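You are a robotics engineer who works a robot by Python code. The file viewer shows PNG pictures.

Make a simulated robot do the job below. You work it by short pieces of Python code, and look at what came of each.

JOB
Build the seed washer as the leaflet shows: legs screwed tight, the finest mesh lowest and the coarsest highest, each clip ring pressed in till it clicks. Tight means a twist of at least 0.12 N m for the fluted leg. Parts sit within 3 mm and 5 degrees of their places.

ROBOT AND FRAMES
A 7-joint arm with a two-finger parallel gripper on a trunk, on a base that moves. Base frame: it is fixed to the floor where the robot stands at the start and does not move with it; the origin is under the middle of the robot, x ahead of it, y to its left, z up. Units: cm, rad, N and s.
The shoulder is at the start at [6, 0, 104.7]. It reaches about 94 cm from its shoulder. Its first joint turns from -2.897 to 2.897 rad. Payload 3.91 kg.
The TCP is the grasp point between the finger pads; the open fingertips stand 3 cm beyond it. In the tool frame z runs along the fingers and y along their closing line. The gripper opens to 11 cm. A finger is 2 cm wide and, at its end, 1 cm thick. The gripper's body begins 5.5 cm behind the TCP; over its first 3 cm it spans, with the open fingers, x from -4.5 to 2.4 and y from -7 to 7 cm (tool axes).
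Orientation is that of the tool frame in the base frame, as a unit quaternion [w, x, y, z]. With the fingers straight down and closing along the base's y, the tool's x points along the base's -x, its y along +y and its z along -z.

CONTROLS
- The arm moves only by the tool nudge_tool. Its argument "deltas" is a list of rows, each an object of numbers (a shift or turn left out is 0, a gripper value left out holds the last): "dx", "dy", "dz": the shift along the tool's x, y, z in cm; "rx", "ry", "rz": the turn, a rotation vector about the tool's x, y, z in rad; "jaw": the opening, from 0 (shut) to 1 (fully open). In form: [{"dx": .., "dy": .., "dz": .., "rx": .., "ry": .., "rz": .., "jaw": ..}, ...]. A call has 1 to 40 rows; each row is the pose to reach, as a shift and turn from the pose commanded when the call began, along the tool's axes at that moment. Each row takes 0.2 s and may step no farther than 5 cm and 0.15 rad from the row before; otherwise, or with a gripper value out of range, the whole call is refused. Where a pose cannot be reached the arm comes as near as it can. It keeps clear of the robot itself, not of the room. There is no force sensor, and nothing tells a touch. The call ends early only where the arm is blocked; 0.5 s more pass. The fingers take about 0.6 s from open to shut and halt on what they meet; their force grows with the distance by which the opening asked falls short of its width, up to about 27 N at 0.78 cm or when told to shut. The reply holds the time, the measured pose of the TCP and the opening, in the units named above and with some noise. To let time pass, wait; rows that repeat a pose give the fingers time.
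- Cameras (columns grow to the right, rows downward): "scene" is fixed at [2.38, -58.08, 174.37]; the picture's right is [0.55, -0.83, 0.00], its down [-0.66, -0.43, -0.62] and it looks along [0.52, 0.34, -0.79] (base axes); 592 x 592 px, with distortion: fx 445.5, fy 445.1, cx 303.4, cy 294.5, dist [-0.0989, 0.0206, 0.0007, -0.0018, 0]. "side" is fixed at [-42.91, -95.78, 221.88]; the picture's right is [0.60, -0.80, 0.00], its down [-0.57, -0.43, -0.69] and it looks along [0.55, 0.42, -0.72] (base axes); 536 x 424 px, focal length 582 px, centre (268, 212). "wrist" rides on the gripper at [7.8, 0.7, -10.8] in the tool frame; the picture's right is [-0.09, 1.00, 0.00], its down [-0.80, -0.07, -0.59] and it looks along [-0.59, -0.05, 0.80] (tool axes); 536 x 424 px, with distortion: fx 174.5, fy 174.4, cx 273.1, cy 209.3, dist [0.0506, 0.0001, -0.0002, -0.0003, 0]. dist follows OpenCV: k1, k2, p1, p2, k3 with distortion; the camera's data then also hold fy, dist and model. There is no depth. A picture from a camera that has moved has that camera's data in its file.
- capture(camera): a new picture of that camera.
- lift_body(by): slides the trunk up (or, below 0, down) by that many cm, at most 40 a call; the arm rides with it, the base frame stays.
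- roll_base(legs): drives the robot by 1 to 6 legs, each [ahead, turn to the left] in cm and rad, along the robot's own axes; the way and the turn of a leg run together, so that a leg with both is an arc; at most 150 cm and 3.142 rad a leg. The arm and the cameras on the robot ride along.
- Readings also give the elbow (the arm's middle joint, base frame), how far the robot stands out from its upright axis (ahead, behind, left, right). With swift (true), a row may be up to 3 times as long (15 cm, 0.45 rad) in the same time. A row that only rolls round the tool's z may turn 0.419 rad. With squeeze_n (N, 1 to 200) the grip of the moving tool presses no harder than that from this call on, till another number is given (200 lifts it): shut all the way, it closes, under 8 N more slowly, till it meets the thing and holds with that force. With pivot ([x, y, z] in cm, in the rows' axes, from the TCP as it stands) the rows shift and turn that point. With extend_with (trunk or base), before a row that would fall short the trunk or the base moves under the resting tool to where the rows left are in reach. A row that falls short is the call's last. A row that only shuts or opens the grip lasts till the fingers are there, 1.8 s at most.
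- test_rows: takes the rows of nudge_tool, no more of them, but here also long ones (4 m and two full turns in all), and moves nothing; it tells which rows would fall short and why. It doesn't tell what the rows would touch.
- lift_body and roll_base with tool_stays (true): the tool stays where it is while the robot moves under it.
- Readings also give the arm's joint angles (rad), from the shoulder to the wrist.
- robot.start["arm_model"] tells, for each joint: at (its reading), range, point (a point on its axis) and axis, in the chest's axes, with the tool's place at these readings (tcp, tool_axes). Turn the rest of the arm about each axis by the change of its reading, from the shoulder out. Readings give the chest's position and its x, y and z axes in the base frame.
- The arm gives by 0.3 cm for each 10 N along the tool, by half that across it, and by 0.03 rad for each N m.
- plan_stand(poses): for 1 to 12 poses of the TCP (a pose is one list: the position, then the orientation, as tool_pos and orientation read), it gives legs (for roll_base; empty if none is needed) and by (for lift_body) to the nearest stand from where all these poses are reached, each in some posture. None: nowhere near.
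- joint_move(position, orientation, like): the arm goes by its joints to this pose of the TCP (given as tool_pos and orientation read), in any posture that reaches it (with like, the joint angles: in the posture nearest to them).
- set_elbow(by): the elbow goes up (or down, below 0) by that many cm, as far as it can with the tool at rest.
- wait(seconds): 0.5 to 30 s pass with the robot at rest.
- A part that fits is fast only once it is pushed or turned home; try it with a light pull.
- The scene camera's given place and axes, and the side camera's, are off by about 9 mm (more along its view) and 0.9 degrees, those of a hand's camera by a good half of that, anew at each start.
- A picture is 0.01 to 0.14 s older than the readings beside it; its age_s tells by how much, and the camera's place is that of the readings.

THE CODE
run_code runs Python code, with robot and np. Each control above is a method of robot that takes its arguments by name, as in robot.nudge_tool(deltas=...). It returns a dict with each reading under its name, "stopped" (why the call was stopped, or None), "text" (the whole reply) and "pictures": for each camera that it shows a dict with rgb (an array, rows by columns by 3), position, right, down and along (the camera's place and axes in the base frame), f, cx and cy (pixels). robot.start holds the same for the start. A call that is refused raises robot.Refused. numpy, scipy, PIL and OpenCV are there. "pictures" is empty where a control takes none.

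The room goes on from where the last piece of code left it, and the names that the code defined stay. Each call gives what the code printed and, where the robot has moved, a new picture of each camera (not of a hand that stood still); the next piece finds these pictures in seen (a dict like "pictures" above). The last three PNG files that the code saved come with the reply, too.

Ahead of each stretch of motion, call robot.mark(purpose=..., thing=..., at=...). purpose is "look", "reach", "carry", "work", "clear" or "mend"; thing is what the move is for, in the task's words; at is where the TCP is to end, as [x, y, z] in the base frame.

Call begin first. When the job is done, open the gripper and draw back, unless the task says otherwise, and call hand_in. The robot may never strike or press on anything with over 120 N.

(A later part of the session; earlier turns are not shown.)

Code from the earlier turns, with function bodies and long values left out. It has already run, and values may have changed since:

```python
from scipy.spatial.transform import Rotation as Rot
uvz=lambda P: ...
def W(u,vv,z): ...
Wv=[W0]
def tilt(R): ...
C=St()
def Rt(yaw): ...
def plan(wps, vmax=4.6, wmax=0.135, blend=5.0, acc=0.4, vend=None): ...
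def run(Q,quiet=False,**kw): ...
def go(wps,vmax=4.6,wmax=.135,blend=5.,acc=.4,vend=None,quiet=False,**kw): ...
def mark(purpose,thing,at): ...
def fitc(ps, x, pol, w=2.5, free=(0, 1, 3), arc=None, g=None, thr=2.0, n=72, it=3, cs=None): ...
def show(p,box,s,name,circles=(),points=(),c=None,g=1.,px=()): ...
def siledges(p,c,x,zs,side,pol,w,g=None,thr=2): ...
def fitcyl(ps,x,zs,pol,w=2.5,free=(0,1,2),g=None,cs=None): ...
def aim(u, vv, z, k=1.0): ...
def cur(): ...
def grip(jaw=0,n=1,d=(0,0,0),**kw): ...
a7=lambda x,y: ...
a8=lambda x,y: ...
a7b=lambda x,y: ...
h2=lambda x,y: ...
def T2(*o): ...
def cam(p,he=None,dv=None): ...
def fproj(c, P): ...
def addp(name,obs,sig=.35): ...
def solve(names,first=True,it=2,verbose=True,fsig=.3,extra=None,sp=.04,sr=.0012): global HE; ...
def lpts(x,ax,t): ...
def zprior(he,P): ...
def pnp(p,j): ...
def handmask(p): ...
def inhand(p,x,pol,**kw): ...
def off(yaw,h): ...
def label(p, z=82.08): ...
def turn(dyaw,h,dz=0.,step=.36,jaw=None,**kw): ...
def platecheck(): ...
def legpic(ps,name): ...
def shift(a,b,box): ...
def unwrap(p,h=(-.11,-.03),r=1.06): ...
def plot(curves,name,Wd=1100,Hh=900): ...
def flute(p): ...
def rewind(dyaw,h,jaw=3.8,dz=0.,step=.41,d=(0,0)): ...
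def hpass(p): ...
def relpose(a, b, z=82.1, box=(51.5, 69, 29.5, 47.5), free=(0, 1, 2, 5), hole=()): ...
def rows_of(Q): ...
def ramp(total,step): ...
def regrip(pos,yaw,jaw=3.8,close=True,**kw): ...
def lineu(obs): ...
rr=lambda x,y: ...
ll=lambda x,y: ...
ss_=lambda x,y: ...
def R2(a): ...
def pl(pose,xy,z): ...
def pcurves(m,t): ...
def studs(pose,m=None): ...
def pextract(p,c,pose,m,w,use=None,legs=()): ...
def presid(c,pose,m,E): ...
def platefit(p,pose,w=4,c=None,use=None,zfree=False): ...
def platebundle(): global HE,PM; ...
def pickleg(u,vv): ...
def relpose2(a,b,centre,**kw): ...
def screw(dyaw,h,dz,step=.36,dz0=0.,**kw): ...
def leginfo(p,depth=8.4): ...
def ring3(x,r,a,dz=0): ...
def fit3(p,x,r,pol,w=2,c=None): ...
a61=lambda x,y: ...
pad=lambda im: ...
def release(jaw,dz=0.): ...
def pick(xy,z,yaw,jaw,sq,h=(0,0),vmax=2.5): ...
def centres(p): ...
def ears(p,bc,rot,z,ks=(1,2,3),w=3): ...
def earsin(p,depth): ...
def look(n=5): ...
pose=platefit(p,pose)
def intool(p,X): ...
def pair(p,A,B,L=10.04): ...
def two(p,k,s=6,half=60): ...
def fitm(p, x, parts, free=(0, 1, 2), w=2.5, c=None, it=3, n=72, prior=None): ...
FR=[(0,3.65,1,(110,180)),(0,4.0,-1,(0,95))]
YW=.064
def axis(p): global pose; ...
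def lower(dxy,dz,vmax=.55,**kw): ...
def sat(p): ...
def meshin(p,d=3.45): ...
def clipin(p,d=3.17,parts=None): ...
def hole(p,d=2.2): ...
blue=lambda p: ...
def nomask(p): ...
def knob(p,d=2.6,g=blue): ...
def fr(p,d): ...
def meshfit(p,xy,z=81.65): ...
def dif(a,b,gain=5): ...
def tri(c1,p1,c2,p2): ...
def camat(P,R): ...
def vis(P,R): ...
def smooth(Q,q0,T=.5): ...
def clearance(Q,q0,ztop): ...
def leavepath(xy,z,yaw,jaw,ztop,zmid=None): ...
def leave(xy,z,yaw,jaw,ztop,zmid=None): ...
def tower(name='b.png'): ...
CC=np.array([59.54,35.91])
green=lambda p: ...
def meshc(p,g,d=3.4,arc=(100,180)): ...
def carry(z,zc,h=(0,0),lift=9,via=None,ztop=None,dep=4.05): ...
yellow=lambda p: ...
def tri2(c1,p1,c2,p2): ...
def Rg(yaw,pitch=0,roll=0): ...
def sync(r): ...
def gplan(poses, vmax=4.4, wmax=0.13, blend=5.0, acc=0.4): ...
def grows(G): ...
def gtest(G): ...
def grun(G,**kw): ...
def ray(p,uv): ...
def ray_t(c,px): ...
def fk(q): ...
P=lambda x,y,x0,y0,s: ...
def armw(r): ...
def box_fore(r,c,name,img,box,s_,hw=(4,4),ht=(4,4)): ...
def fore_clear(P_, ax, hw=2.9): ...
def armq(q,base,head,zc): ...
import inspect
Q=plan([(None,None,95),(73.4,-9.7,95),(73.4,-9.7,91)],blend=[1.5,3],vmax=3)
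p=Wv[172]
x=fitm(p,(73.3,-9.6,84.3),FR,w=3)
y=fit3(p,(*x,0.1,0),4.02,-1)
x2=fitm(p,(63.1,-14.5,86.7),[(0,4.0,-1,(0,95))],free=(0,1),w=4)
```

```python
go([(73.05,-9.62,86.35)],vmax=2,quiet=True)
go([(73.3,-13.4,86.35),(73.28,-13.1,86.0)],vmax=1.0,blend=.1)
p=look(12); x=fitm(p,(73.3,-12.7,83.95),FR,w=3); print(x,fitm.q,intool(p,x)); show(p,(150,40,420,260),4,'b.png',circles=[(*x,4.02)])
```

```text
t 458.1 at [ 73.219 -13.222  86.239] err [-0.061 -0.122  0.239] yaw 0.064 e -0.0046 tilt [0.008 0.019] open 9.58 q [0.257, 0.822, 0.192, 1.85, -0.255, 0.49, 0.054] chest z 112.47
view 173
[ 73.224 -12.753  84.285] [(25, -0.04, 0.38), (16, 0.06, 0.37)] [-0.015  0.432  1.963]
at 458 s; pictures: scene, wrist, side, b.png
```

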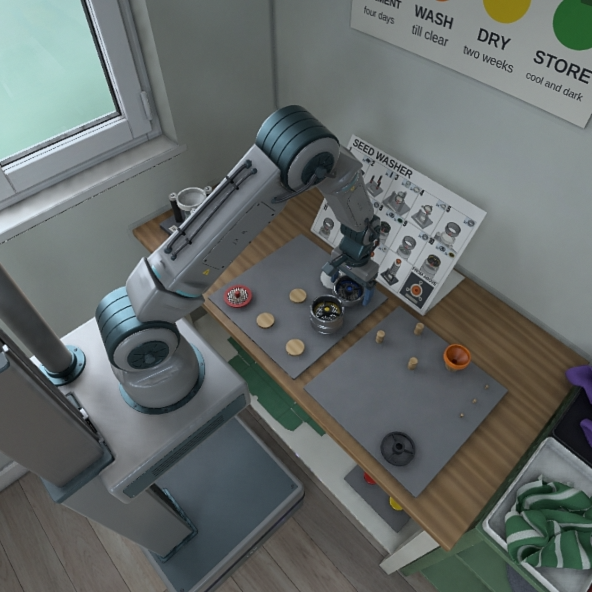

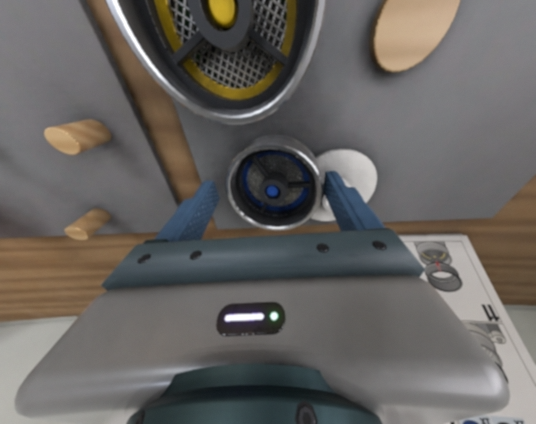

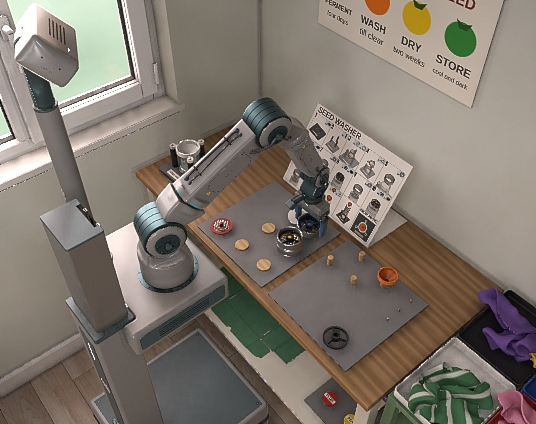

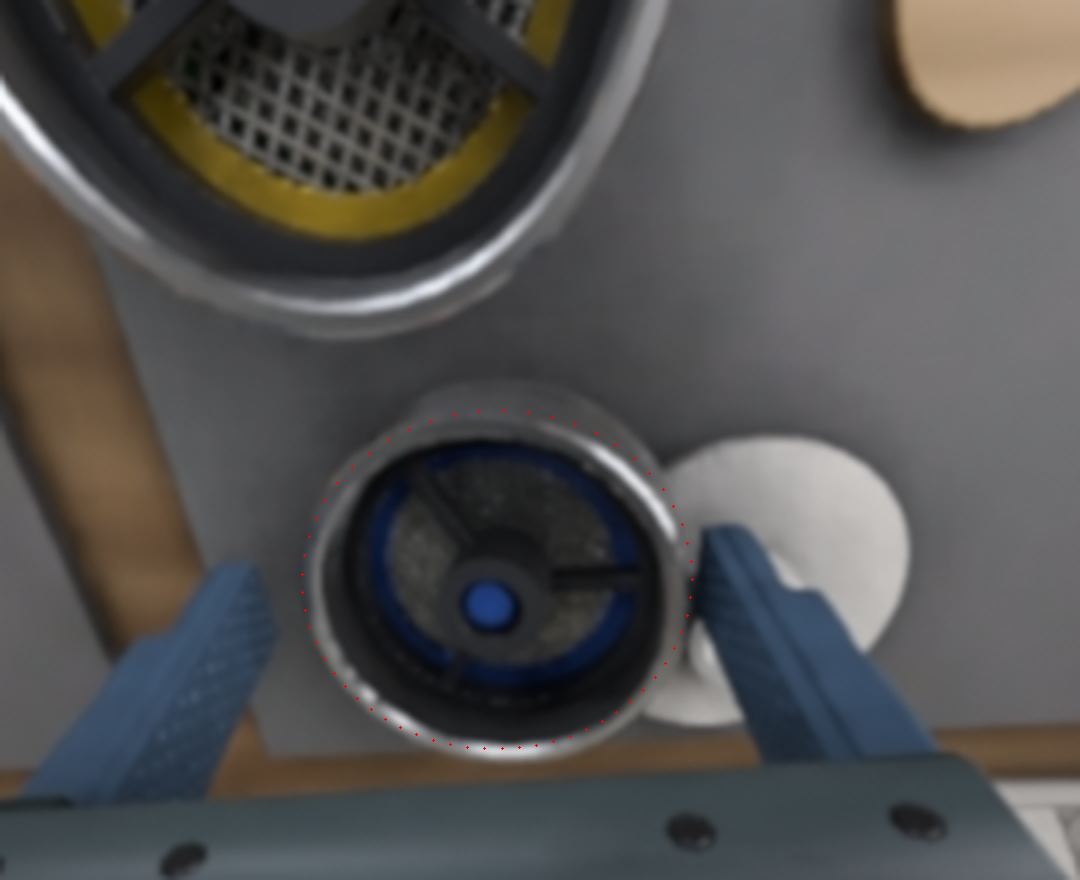

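```python
p=Wv[173]
y=fit3(p,(73.2,-12.8,84.45,.15,-.03),4.02,-1,w=3); print(y,fit3.q)
y2=fit3(p,(73.2,-12.8,84.45,.15,-.03),3.65,1,w=2); print(y2,fit3.q)
print('lid',fitc(p,(74.8,-6.4,81.6,4.1),-1,free=(0,1),w=4),fitc.q)
show(p,(150,40,420,260),4,'b.png',points=list(ring3(y,4.02,np.linspace(0,6.28,30))))
```

```text
[ 73.219 -12.934  84.431   0.164  -0.067] (71, 0.3)
[ 73.154 -12.737  84.598   0.098  -0.007] (82, 0.19)
lid [74.924 -6.803 81.6    4.1  ] (45, 0.18)
at 458 s; pictures: b.png
```

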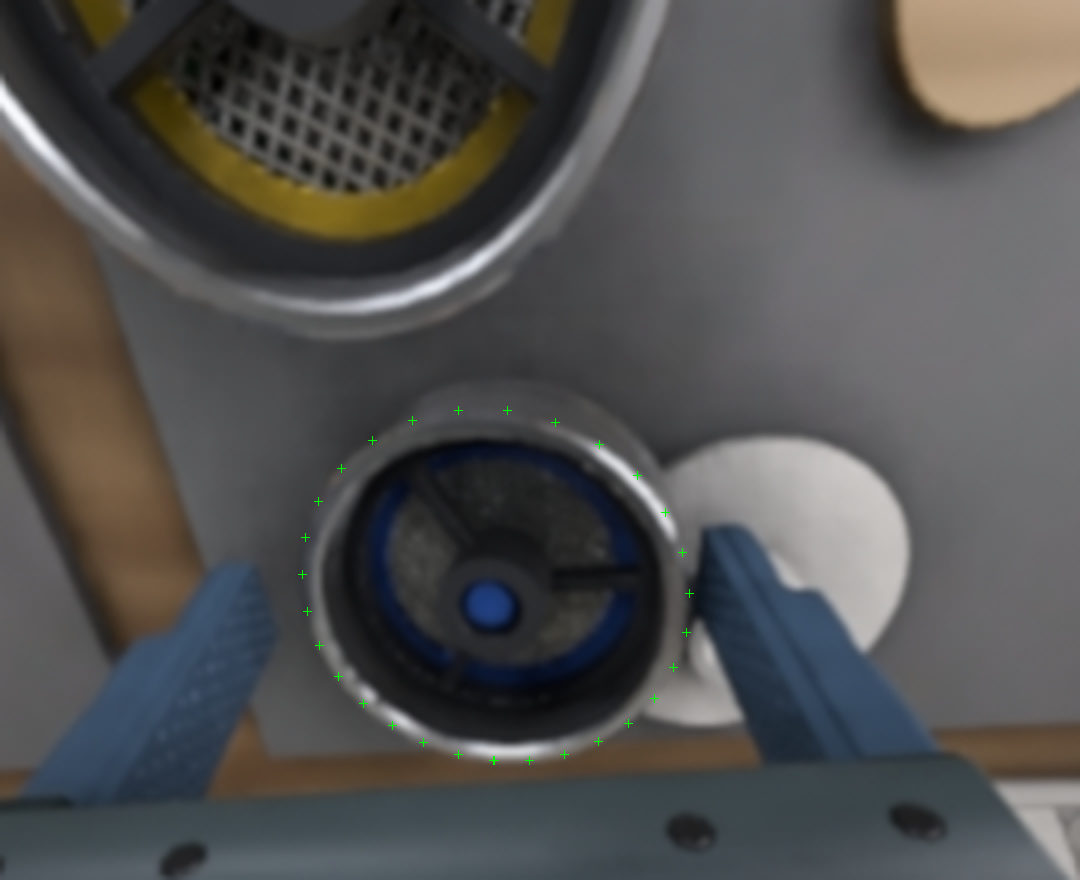

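```python
rv=np.array([.15,-.04,0]); Rtl=Rot.from_rotvec(W(*rv)).as_matrix()@Rt(YW); n_=Rot.from_rotvec(rv).as_matrix()[:,2]
t_=np.array([73.22,-12.87,84.47])+1.35*n_+[.05,0,.08]
G=gplan([(t_,Rtl,9.4)],vmax=1,wmax=.06); grun(G)
grun([(t_,Rtl,0)],squeeze_n=20)
G=gplan([(t_+[0,-.3,1.5],Rtl,0),((73.2,-13.4,91.5),Rt(YW),0)],vmax=1.8,wmax=.07,blend=1); grun(G)
C.yaw=YW; C.R=Rt(YW); C.jaw=0
p=look(12); print(fr(p,1.35)); tp=uvz(p['tp']); print(fit3(p,(tp[0],tp[1],tp[2]-1.35,0,0),4.02,-1),fit3.q,tilt(p['tR'])); show(p,(150,40,420,260),4,'b.png')
```

```text
t 459.4 stopped None tcp [ 73.1 -13.1  85.8] robot [17.4 -8.9  0. ] 0.012 elbow [ 52.4 -20.4 134.9] chest z 112.6 q [0.431, 0.859, 0.347, 1.864, -0.237, 0.445, -0.037]
err [-0.098 -0.045 -0.082] 0.007 open 9.48
t 460.7 stopped None tcp [ 73.1 -13.1  85.8] robot [17.4 -8.9  0. ] 0.01 elbow [ 52.4 -20.1 134.8] chest z 112.61 q [0.431, 0.86, 0.347, 1.864, -0.237, 0.445, -0.035]
err [-0.097 -0.02  -0.084] 0.006 open 8.0
t 462.1 stopped None tcp [ 73.1 -13.4  91.2] robot [17.4 -8.9  0. ] 0.01 elbow [ 50.4 -15.8 138.8] chest z 112.61 q [0.297, 0.723, 0.244, 1.862, -0.283, 0.586, 0.077]
err [-0.14  -0.044 -0.275] 0.007 open 8.0
view 174
(array([0.306, 0.062, 0.917]), [(23, -0.03, 0.21), (7, 0.09, 0.15)])
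[ 72.984 -13.429  90.142   0.018   0.015] (40, 0.11) [0.005 0.004]
at 462 s; pictures: scene, wrist, side, b.png
```

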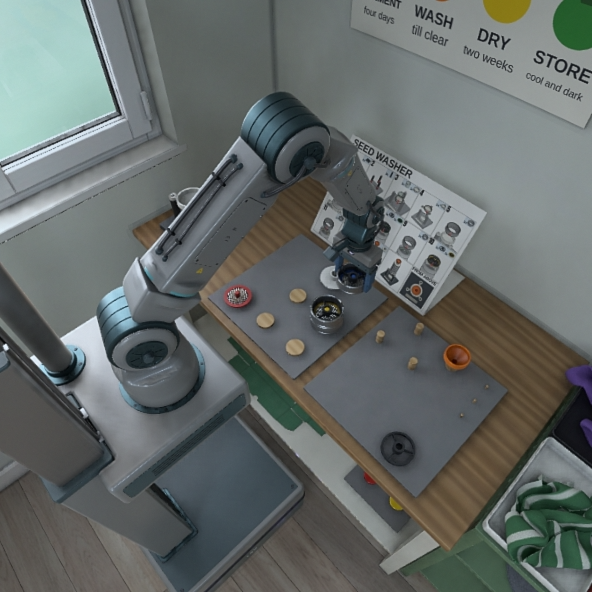

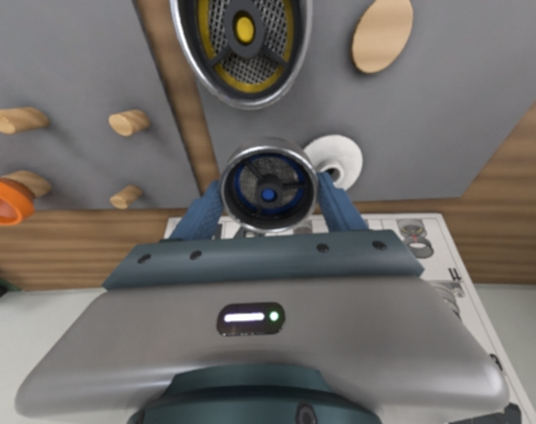

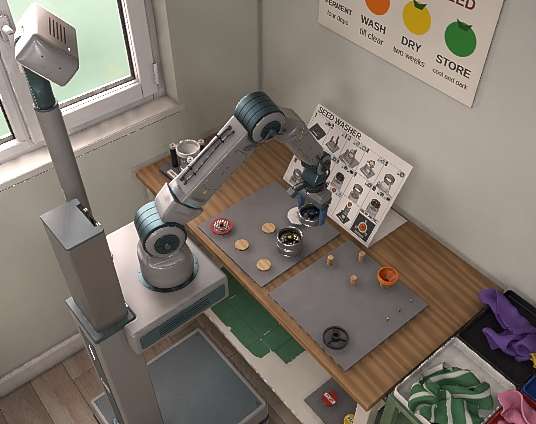

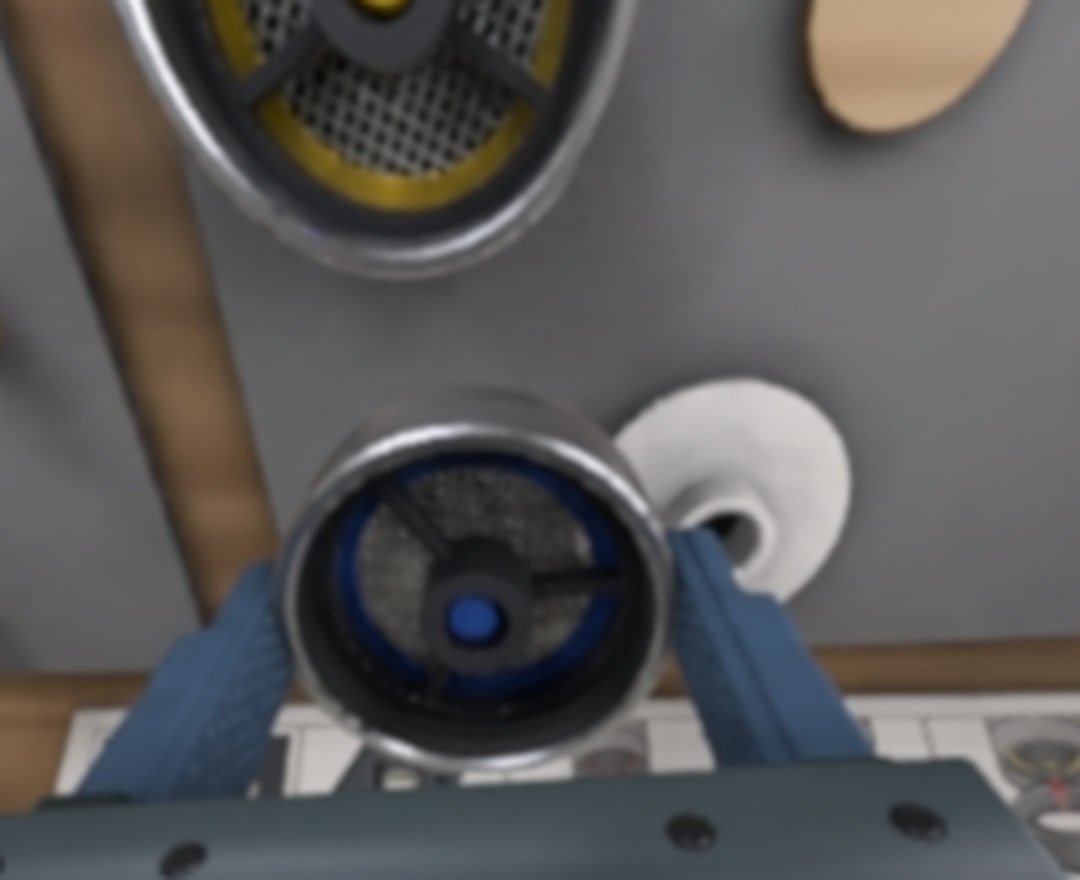

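```python
for i,p in enumerate(Wv):
    if i>75 and 7.9<p.get('jaw',0)<8.35 and not 166<=i<=170:
        tp=uvz(p['tp']); a=fr(p,1.2)
        y=fit3(p,(tp[0],tp[1],tp[2]-1.2,0,0),3.65,1)
        print(i,tp.round(1),p['jaw'],a[0],a[1],'|',intool(p,y).round(2),y[3:].round(3),fit3.q)
```

```text
78 [63.4  7.4 84.8] 8.14 [-0.009  0.019  0.905] [(28, 0.07, 0.21), (15, -0.07, 0.19)] | [-0.09 -0.01  1.12] [-0.001 -0.01 ] (77, 0.15)
79 [59.7 35.9 97.4] 8.14 [ 0.234 -0.163  0.932] [(27, 0.02, 0.14), (16, 0.26, 0.49)] | [-0.08  0.01  1.22] [-0.024 -0.04 ] (48, 0.19)
80 [60.  35.8 95.5] 8.14 [ 0.234 -0.163  0.934] [(25, -0.0, 0.19), (18, 0.1, 0.4)] | [-0.09  0.    1.17] [-0.014 -0.015] (48, 0.17)
98 [ 63.7 -14.3  84.8] 8.13 [0.119 0.03  0.883] [(28, 0.0, 0.15), (16, -0.02, 0.14)] | [ 0.05 -0.01  1.08] [-0.007 -0.005] (80, 0.14)
99 [60.  36.  99.6] 8.12 [0.113 0.079 0.954] [(28, 0.09, 0.35), (17, -0.01, 0.29)] | [0.08 0.02 1.09] [-0.022 -0.007] (80, 0.29)
100 [60.  35.8 98.5] 8.12 [0.134 0.094 0.938] [(25, 0.02, 0.36), (19, 0.02, 0.17)] | [0.09 0.02 1.08] [-0.022 -0.01 ] (78, 0.24)
109 [66.2 12.5 84.8] 8.14 [-0.037 -0.014  1.479] [(28, -0.01, 0.12), (8, -0.01, 0.34)] | [ 0.04 -0.01  1.15] [-0.008 -0.022] (80, 0.23)
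110 [60.2 35.7 96.4] 8.14 [0.118 0.075 0.955] [(27, 0.02, 0.15), (17, -0.01, 0.26)] | [0.03 0.   1.15] [-0.022 -0.03 ] (80, 0.16)
111 [60.  36.  95.7] 8.14 [0.117 0.075 0.958] [(27, 0.04, 0.18), (18, 0.02, 0.3)] | [0.04 0.   1.16] [-0.015 -0.022] (80, 0.19)
120 [ 74.9 -14.   84.9] 8.15 [0.116 0.026 0.938] [(28, 0.06, 0.18), (17, 0.0, 0.19)] | [ 0.03 -0.01  1.18] [-0.005 -0.012] (80, 0.14)
121 [60.2 36.1 99.4] 8.12 [0.113 0.071 1.031] [(27, 0.02, 0.26), (18, 0.0, 0.17)] | [0.06 0.02 1.18] [-0.023 -0.018] (79, 0.25)
122 [59.8 35.8 98.4] 8.12 [0.095 0.093 1.069] [(25, 0.04, 0.4), (19, -0.01, 0.15)] | [0.07 0.03 1.18] [-0.022 -0.01 ] (77, 0.22)
139 [74.4  7.2 84.9] 8.12 [0.003 0.005 1.013] [(28, 0.04, 0.14), (16, -0.08, 0.39)] | [-0.07 -0.01  1.22] [-0.003 -0.006] (80, 0.16)
140 [ 59.9  36.2 102.3] 8.12 [0.023 0.076 1.036] [(25, -0.0, 0.24), (21, -0.01, 0.33)] | [-0.05  0.01  1.23] [-0.017 -0.016] (79, 0.28)
141 [ 59.8  35.9 101.8] 8.12 [0.02  0.076 1.037] [(25, 0.01, 0.14), (19, -0.06, 0.32)] | [-0.05  0.02  1.22] [-0.024 -0.009] (78, 0.23)
142 [ 59.9  35.9 101.3] 8.12 [0.01  0.079 1.064] [(25, 0.01, 0.23), (18, 0.01, 0.25)] | [-0.05  0.01  1.21] [-0.02  -0.009] (79, 0.26)
174 [ 73.1 -13.4  91.2] 8.0 [0.148 0.216 0.891] [(20, 0.02, 0.16), (9, 0.27, 0.65)] | [-0.17 -0.03  1.46] [ 0.009 -0.02 ] (81, 0.21)
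at 462 s; pictures: none, as the robot has not moved
```

```python
def frin(p,d=1.25):
    tp=uvz(p['tp']); y=fit3(p,(tp[0],tp[1],tp[2]-d,0,0),3.65,1); return (intool(p,y)+[.07,.02,-.2]).round(2),y[3:].round(3),fit3.q
mark('mend','sieve frame with the blue mesh',(*CC,95.8))
p=carry(96.9,100.2,h=(-.10,-.02),lift=3,ztop=91.75,dep=4.4)
print(axis(p)); print(frin(p,1.45)); show(p,(150,40,400,260),4,'b.png')
for i in (79,80,110,111): print(i,uvz(Wv[i]['tp']).round(2),axis(Wv[i]),frin(Wv[i])[0])
pose=platefit(p,pose)
```

```text
carry clearance 1.61
t 465.5 at [59.571 35.929 96.983] err [0.132 0.005 0.083] yaw 0.064 e -0.0026 tilt [0.004 0.007] open 8.0 q [-0.691, 0.768, 0.284, 1.552, -0.26, 0.852, 1.021] chest z 112.56
view 175
{'model': array([-0.193, -0.101, 15.236]), 'feet': array([-0.152, -0.112, 15.282]), 'ears': array([-0.273, -0.018,  5.629])}
(array([-0.08,  0.  ,  1.28]), array([ 0.   , -0.029]), (82, 0.21))
79 [59.69 35.93 97.4 ] {'model': array([-0.085, -0.024, 15.669]), 'feet': array([-0.059, -0.016, 15.802]), 'ears': array([-0.076, -0.081,  6.15 ])} [-0.01  0.03  1.02]
80 [59.95 35.8  95.51] {'model': array([ 0.039,  0.024, 13.781]), 'feet': array([ 0.068, -0.007, 13.948]), 'ears': array([0.028, 0.025, 4.347])} [-0.02  0.02  0.97]
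110 [60.21 35.67 96.41] {'model': array([ 0.347,  0.228, 14.676]), 'feet': array([ 0.383,  0.231, 14.815]), 'ears': array([0.333, 0.238, 5.281])} [0.1  0.02 0.95]
111 [59.96 36.05 95.67] {'model': array([ 0.105, -0.127, 13.933]), 'feet': array([ 0.146, -0.141, 13.951]), 'ears': array([ 0.097, -0.123,  4.329])} [0.11 0.02 0.96]
at 465 s; pictures: scene, wrist, side, b.png
```

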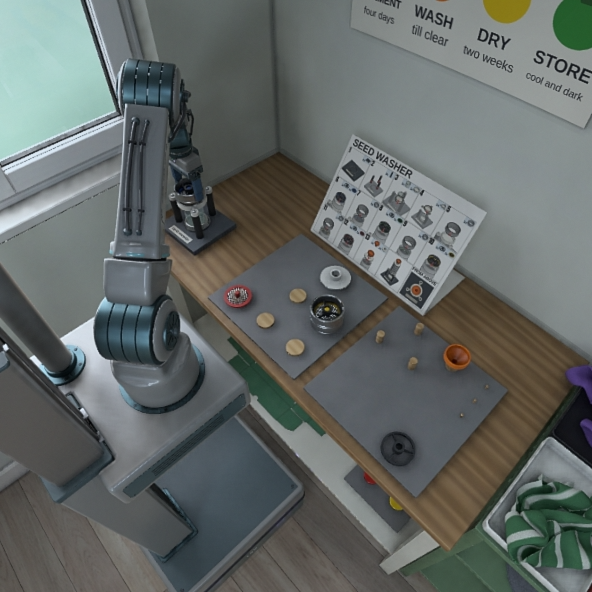

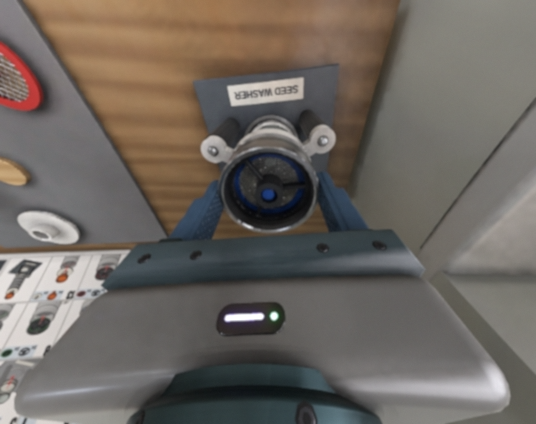

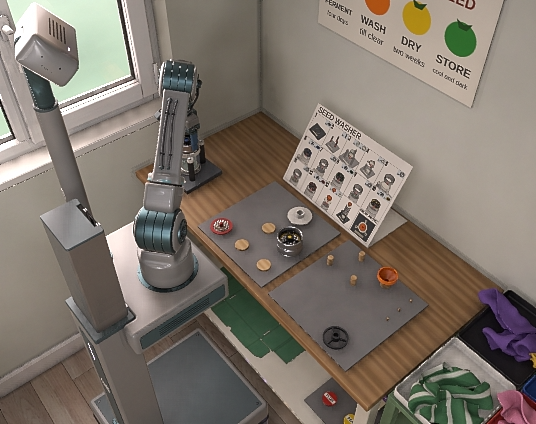

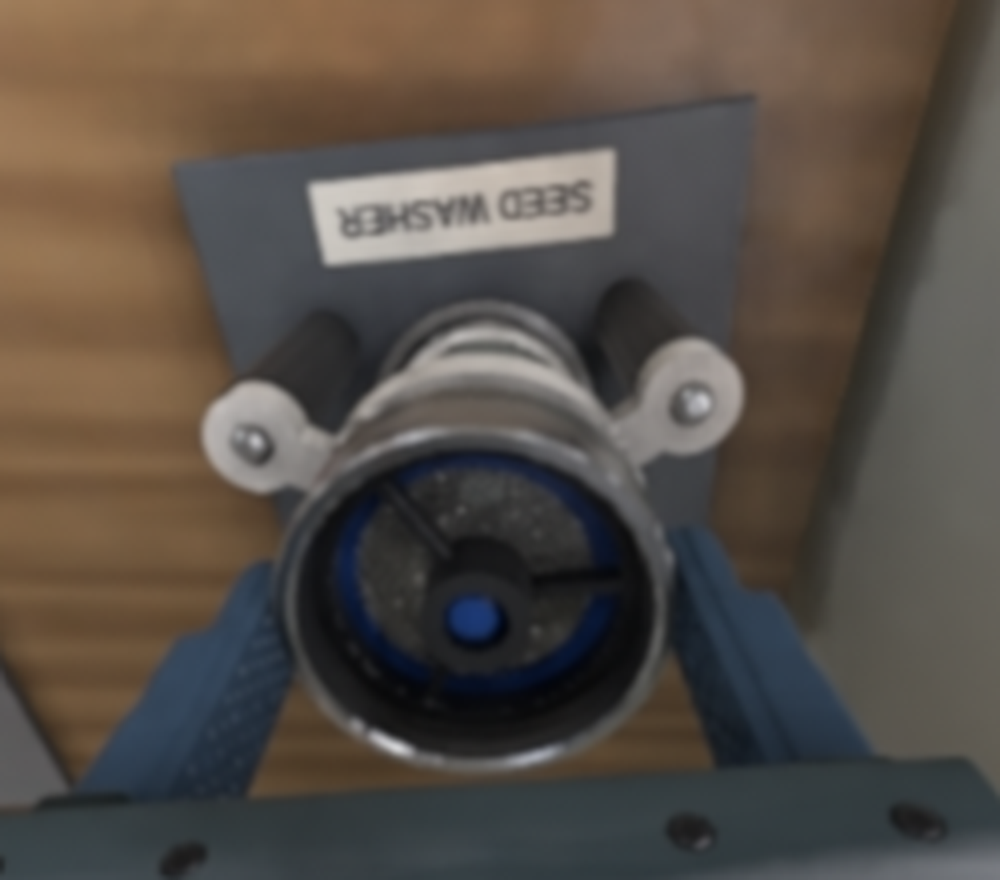

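```python
p=lower((-.08,-.03),1.02); print(axis(p)); print(frin(p,1.45)); show(p,(150,40,400,260),4,'b.png')
```

```text
t 466.5 at [59.524 35.875 96.038] err [ 0.004 -0.024  0.158] yaw 0.064 e -0.0013 tilt [0.005 0.004] open 8.0 q [-0.693, 0.782, 0.279, 1.555, -0.264, 0.836, 1.023] chest z 112.56
view 176
{'model': array([-0.164, -0.023, 14.292]), 'feet': array([-0.143, -0.018, 14.387]), 'ears': array([-0.191, -0.001,  4.702])}
(array([-0.08,  0.  ,  1.28]), array([-0.001, -0.029]), (81, 0.2))
at 467 s; pictures: scene, wrist, side, b.png
```

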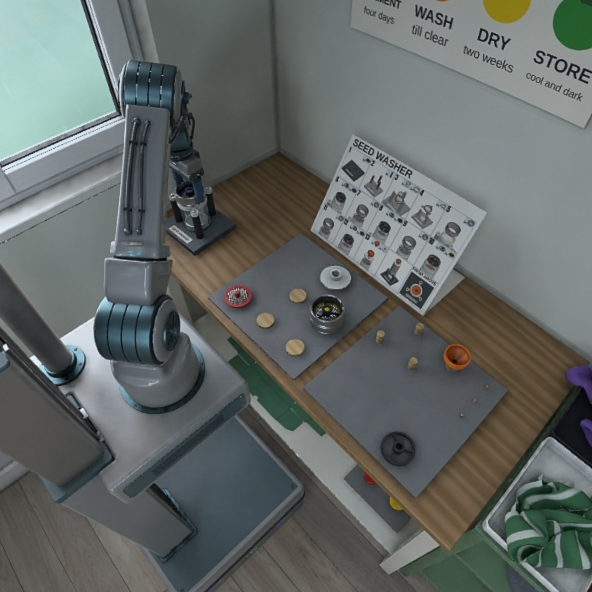

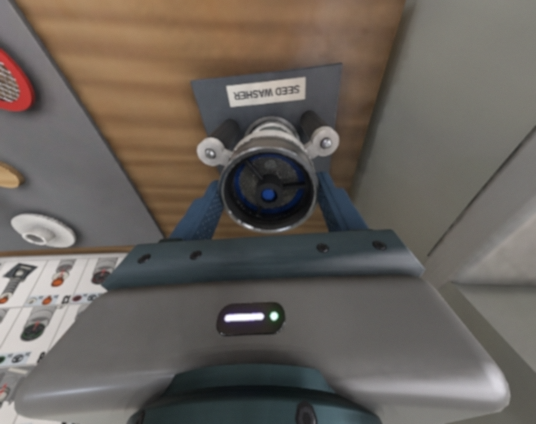

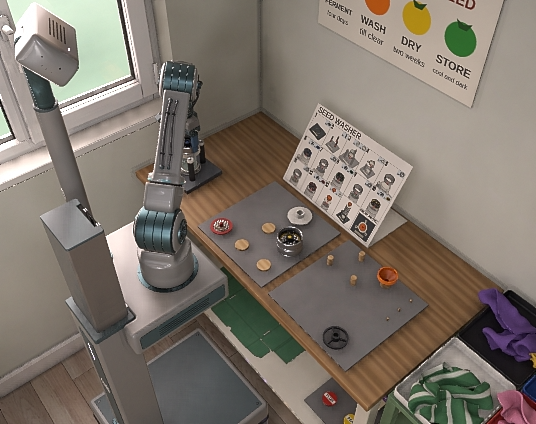

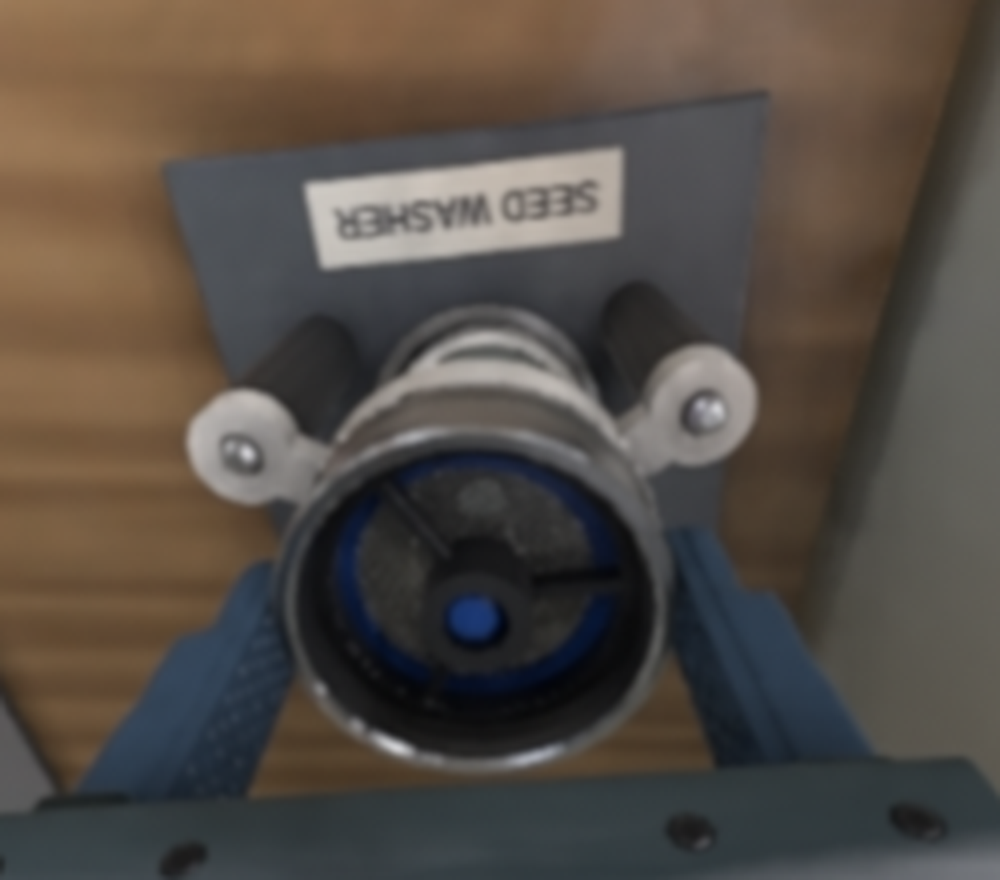

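```python
for i,p in enumerate(Wv):
    if 100<i<118 and 1.9<p.get('jaw',0)<2.5: print(i,uvz(p['tp']).round(2),p['jaw'],axis(p).get('ears'),fr(p,1.8)[0])
pose=platefit(Wv[176],pose)
release(9.4)
mark('work','clip ring',(*CC,96.6))
go([(CC[0],CC[1],99.3)],vmax=1.6,quiet=True)
go([(None,None,99.4,None,4.0)],quiet=True)
p=look(10); print(axis(p)); print(fr(p,4.7)); show(p,(150,40,400,260),4,'b.png')
```

```text
114 [59.86 35.94 96.7 ] 2.27 [ 0.071 -0.039  5.495] [0.248 0.    1.874]
115 [59.78 35.96 96.7 ] 2.28 [ 0.086 -0.05   5.399] [0.245 0.012 1.816]
116 [59.89 35.96 97.02] 2.27 [ 0.044 -0.083  5.818] [0.243 0.013 1.808]
117 [60.01 36.06 96.76] 2.27 [ 0.213 -0.069  5.38 ] [0.25  0.006 1.808]
view 177
{'model': array([-0.134, -0.126, 17.705]), 'feet': array([-0.099, -0.142, 17.769]), 'ears': array([-0.168, -0.11 ,  8.123])}
(array([-0.069, -0.05 ,  4.839]), [(28, 0.03, 0.11), (17, -0.2, 0.34)])
at 470 s; pictures: scene, wrist, side, b.png
```

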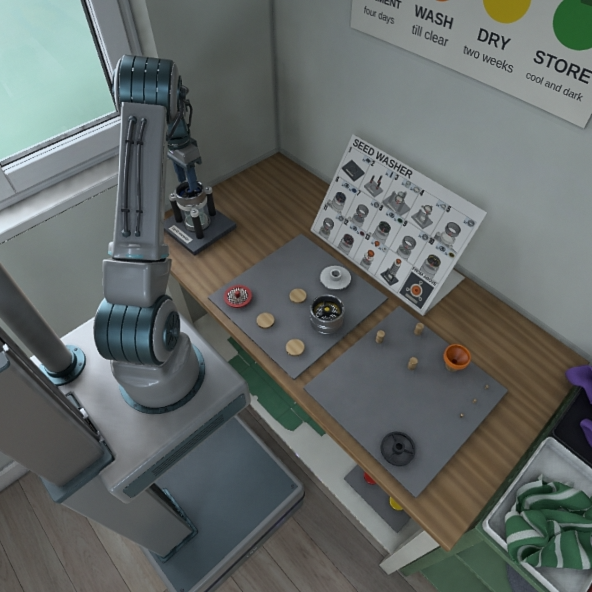

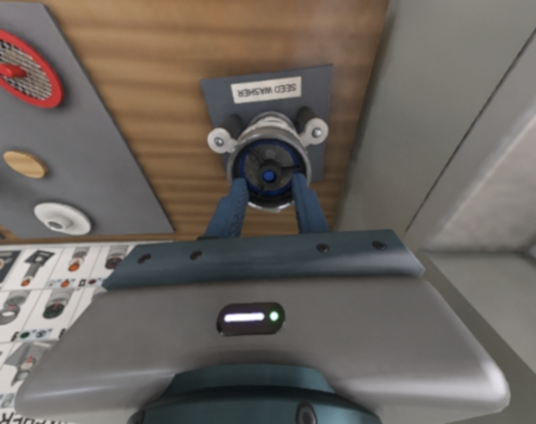

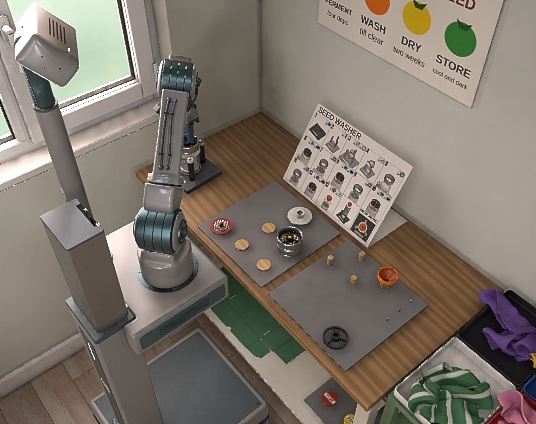

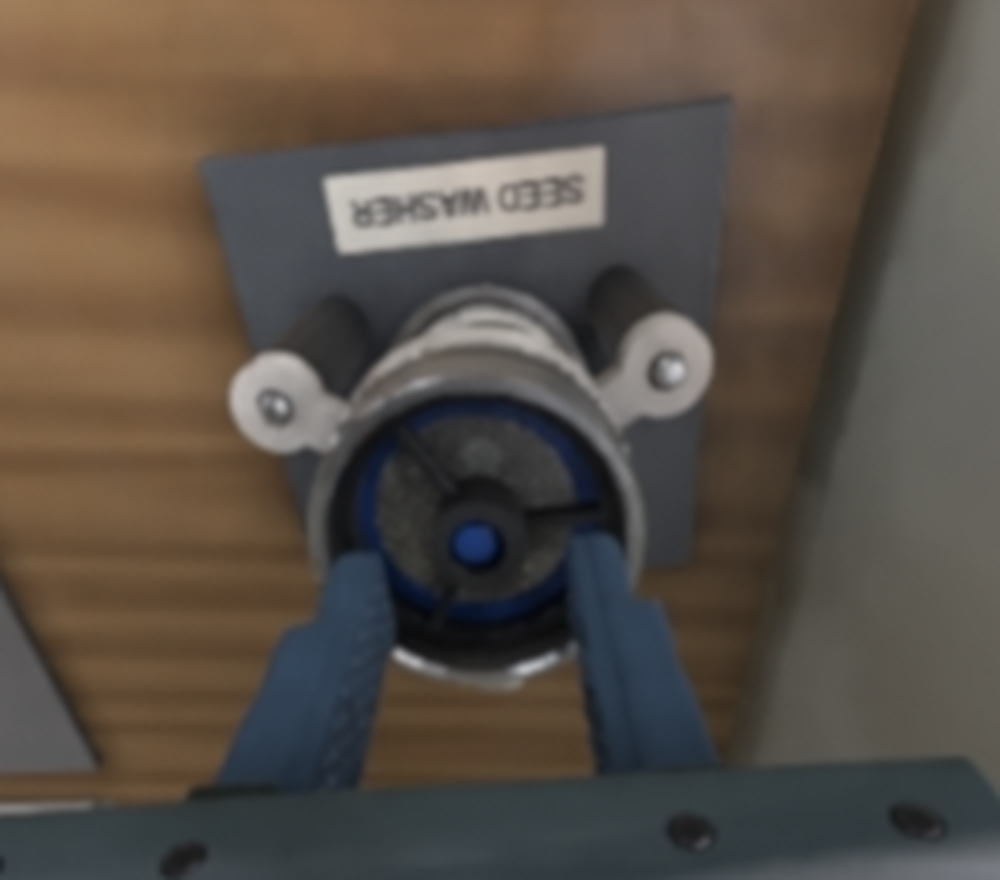

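```python
go([(CC[0]+.03,CC[1]-.02,96.55,None,3.4)],vmax=1.4,quiet=True)
grip(0,squeeze_n=200)
grip(0,n=2,d=(0,0,-.55))
p=look(10); print(axis(p)['ears'],fr(p,1.9))
grip(0,n=2,d=(0,0,.95))
p=look(10); print(axis(p)['ears'],fr(p,1.9)); show(p,(150,40,400,260),4,'b.png')
```

```text
t 471.8 at [59.529 35.807 96.667] err [-0.041 -0.083  0.117] yaw 0.064 e -0.0019 tilt [0.005 0.008] open 2.21 q [-0.693, 0.771, 0.278, 1.553, -0.255, 0.845, 1.014] chest z 112.56
t 472.3 at [59.53  35.808 96.657] err [-0.04  -0.082  0.657] yaw 0.064 e -0.0014 tilt [0.005 0.008] open 2.21 q [-0.695, 0.775, 0.276, 1.548, -0.255, 0.846, 1.014] chest z 112.57
view 178
[-0.099 -0.002  5.38 ] (array([0.006, 0.007, 1.78 ]), [(28, -0.04, 0.15), (19, 0.01, 0.27)])
t 473.0 at [59.69  35.946 96.971] err [0.12  0.056 0.021] yaw 0.064 e -0.0036 tilt [0.003 0.002] open 2.21 q [-0.695, 0.768, 0.276, 1.548, -0.253, 0.857, 1.014] chest z 112.57
view 179
[-0.081 -0.     5.671] (array([0.008, 0.007, 1.776]), [(28, -0.03, 0.17), (19, -0.02, 0.3)])
at 473 s; pictures: scene, wrist, side, b.png
```

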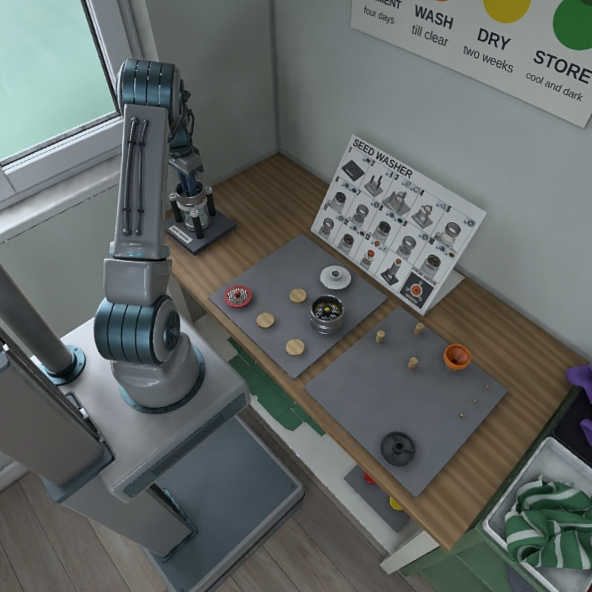

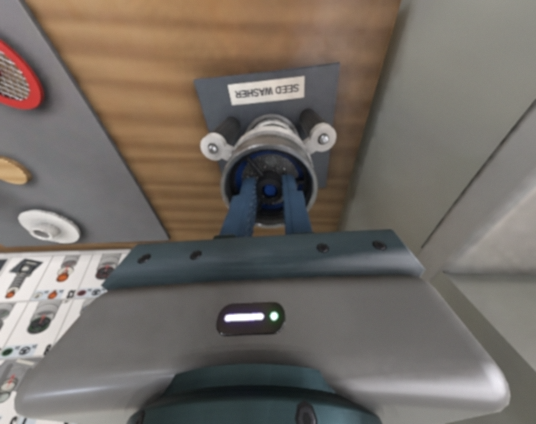

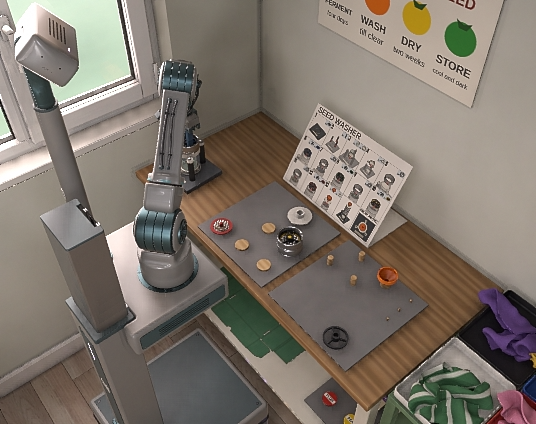

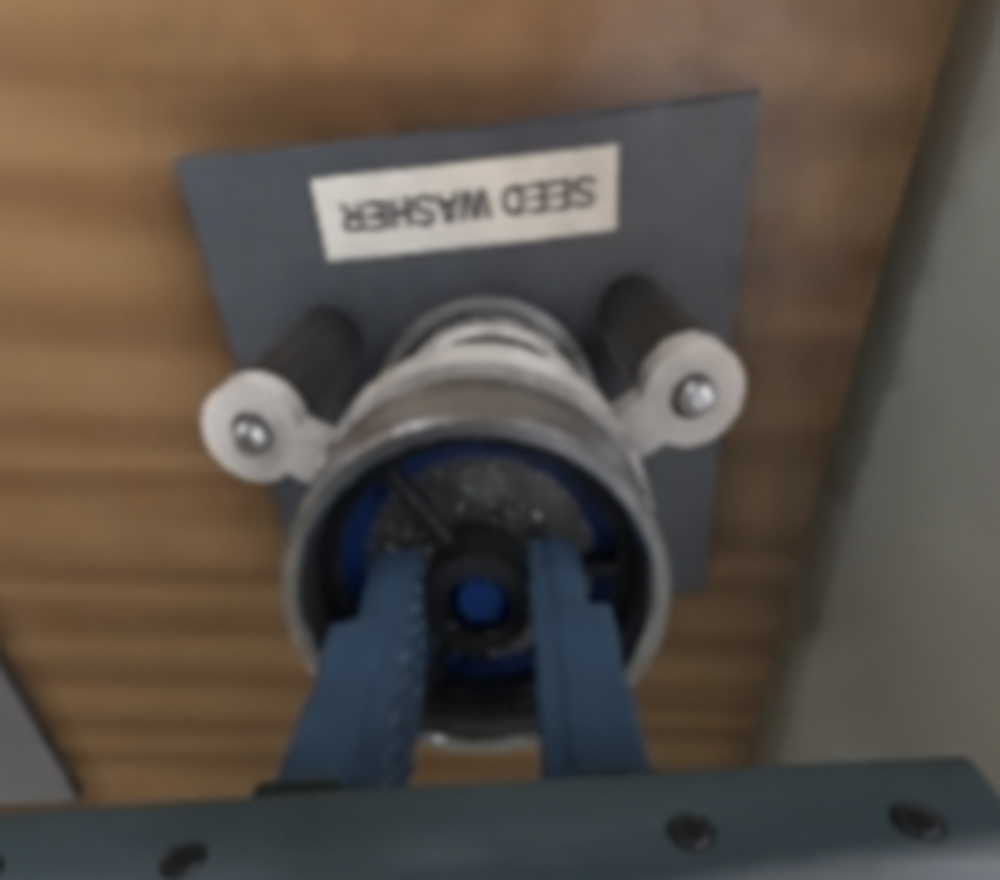

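```python
grip(0,n=2,d=(0,0,-.5),quiet=True); release(3.2)
mark('mend','sieve frame with the yellow mesh',(63.3,-14.45,87.7))
p=leave((63.3,-14.45),91.6,YW,9.5,94.55)
print(fr(p,4.8),frin(p,5)); show(p,(150,40,400,260),4,'b.png')
```

```text
tip clearance 2.79
t 478.1 at [ 63.134 -14.434  91.52 ] err [-0.166  0.016 -0.08 ] yaw 0.064 e -0.0051 tilt [0.003 0.009] open 9.48 q [0.302, 0.562, 0.166, 2.199, -0.202, 0.393, -0.019] chest z 112.54
view 180
(array([-0.134, -0.136,  4.749]), [(25, 0.05, 0.23), (37, -0.11, 0.38)]) (array([ 0.11, -0.1 ,  4.64]), array([-0.034, -0.078]), (85, 0.28))
at 478 s; pictures: scene, wrist, side, b.png
```

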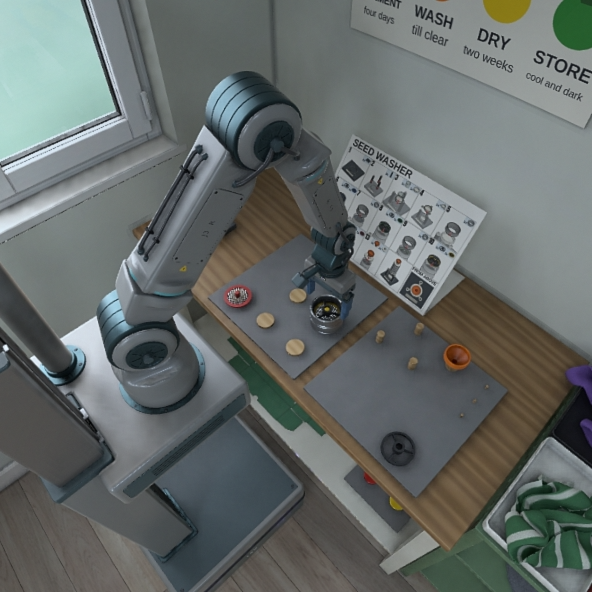

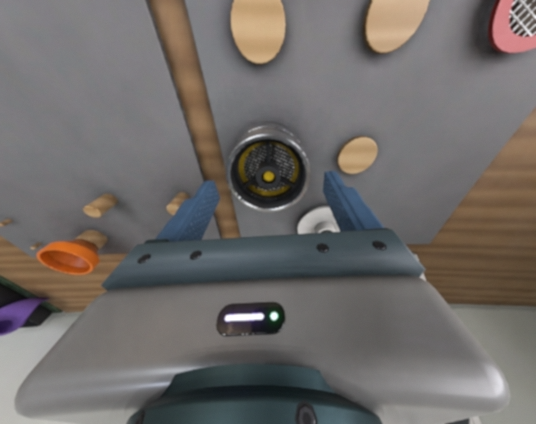

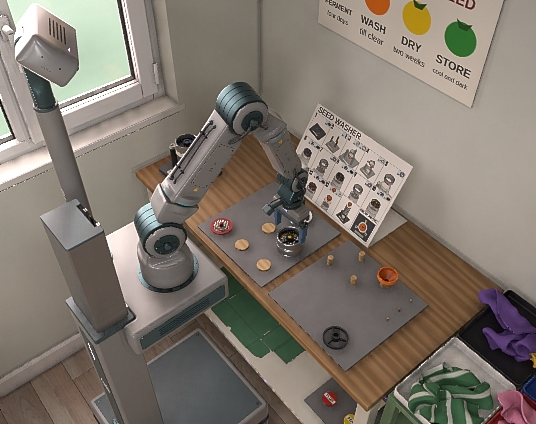

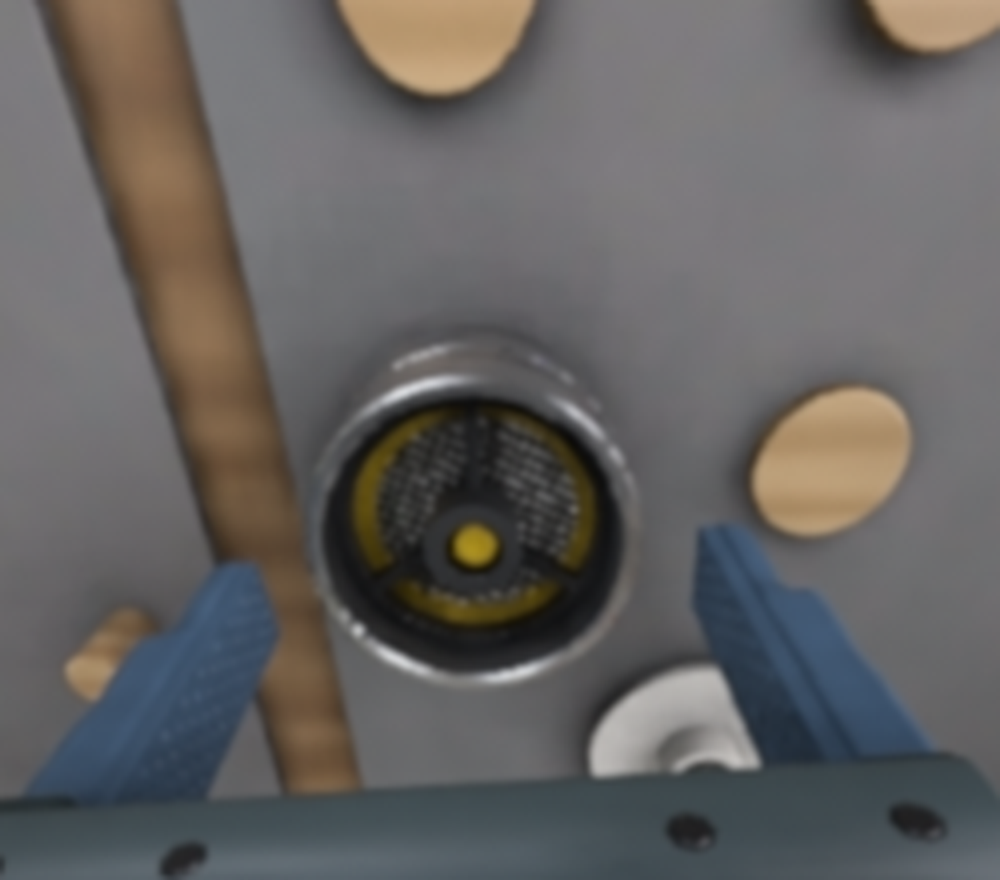

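```python
p=Wv[180]; x=fitm(p,(63.2,-14.5,86.75),FR,w=3); print(x)
p=pick(x[:2]-[.08,0],x[2]+1.0,YW,9.4,20); print(C.r['opening'],frin(p),fr(p,1.0))
assert 7.9<C.r['opening']<8.3
go([(None,None,90.3),(63.5,7.0,89.3),(63.5,7.0,85.3)],blend=[1.5,2.5],vmax=3.6)
p=look(8); print(frin(p)); show(p,(150,40,400,260),4,'b.png')
```

```text
[ 63.289 -14.521  86.77 ]
t 479.9 at [ 63.309 -14.507  87.692] err [-0.066  0.03  -0.159] yaw 0.064 e -0.0059 tilt [0.003 0.009] open 8.15 q [0.269, 0.658, 0.127, 2.185, -0.223, 0.307, -0.002] chest z 112.54
view 181
8.15 (array([0.03, 0.01, 0.97]), array([ 0.003, -0.023]), (76, 0.19)) (array([0.045, 0.073, 0.971]), [(26, 0.1, 0.23), (16, -0.14, 0.3)])
t 482.4 at [63.366  6.918 85.287] err [-0.134 -0.082 -0.013] yaw 0.064 e -0.0054 tilt [0.003 0.009] open 8.14 q [-0.305, 0.747, 0.07, 2.087, -0.127, 0.304, 0.431] chest z 112.54
view 182
(array([-0.01,  0.02,  0.98]), array([-0.019, -0.072]), (79, 0.16))
at 482 s; pictures: scene, wrist, side, b.png
```

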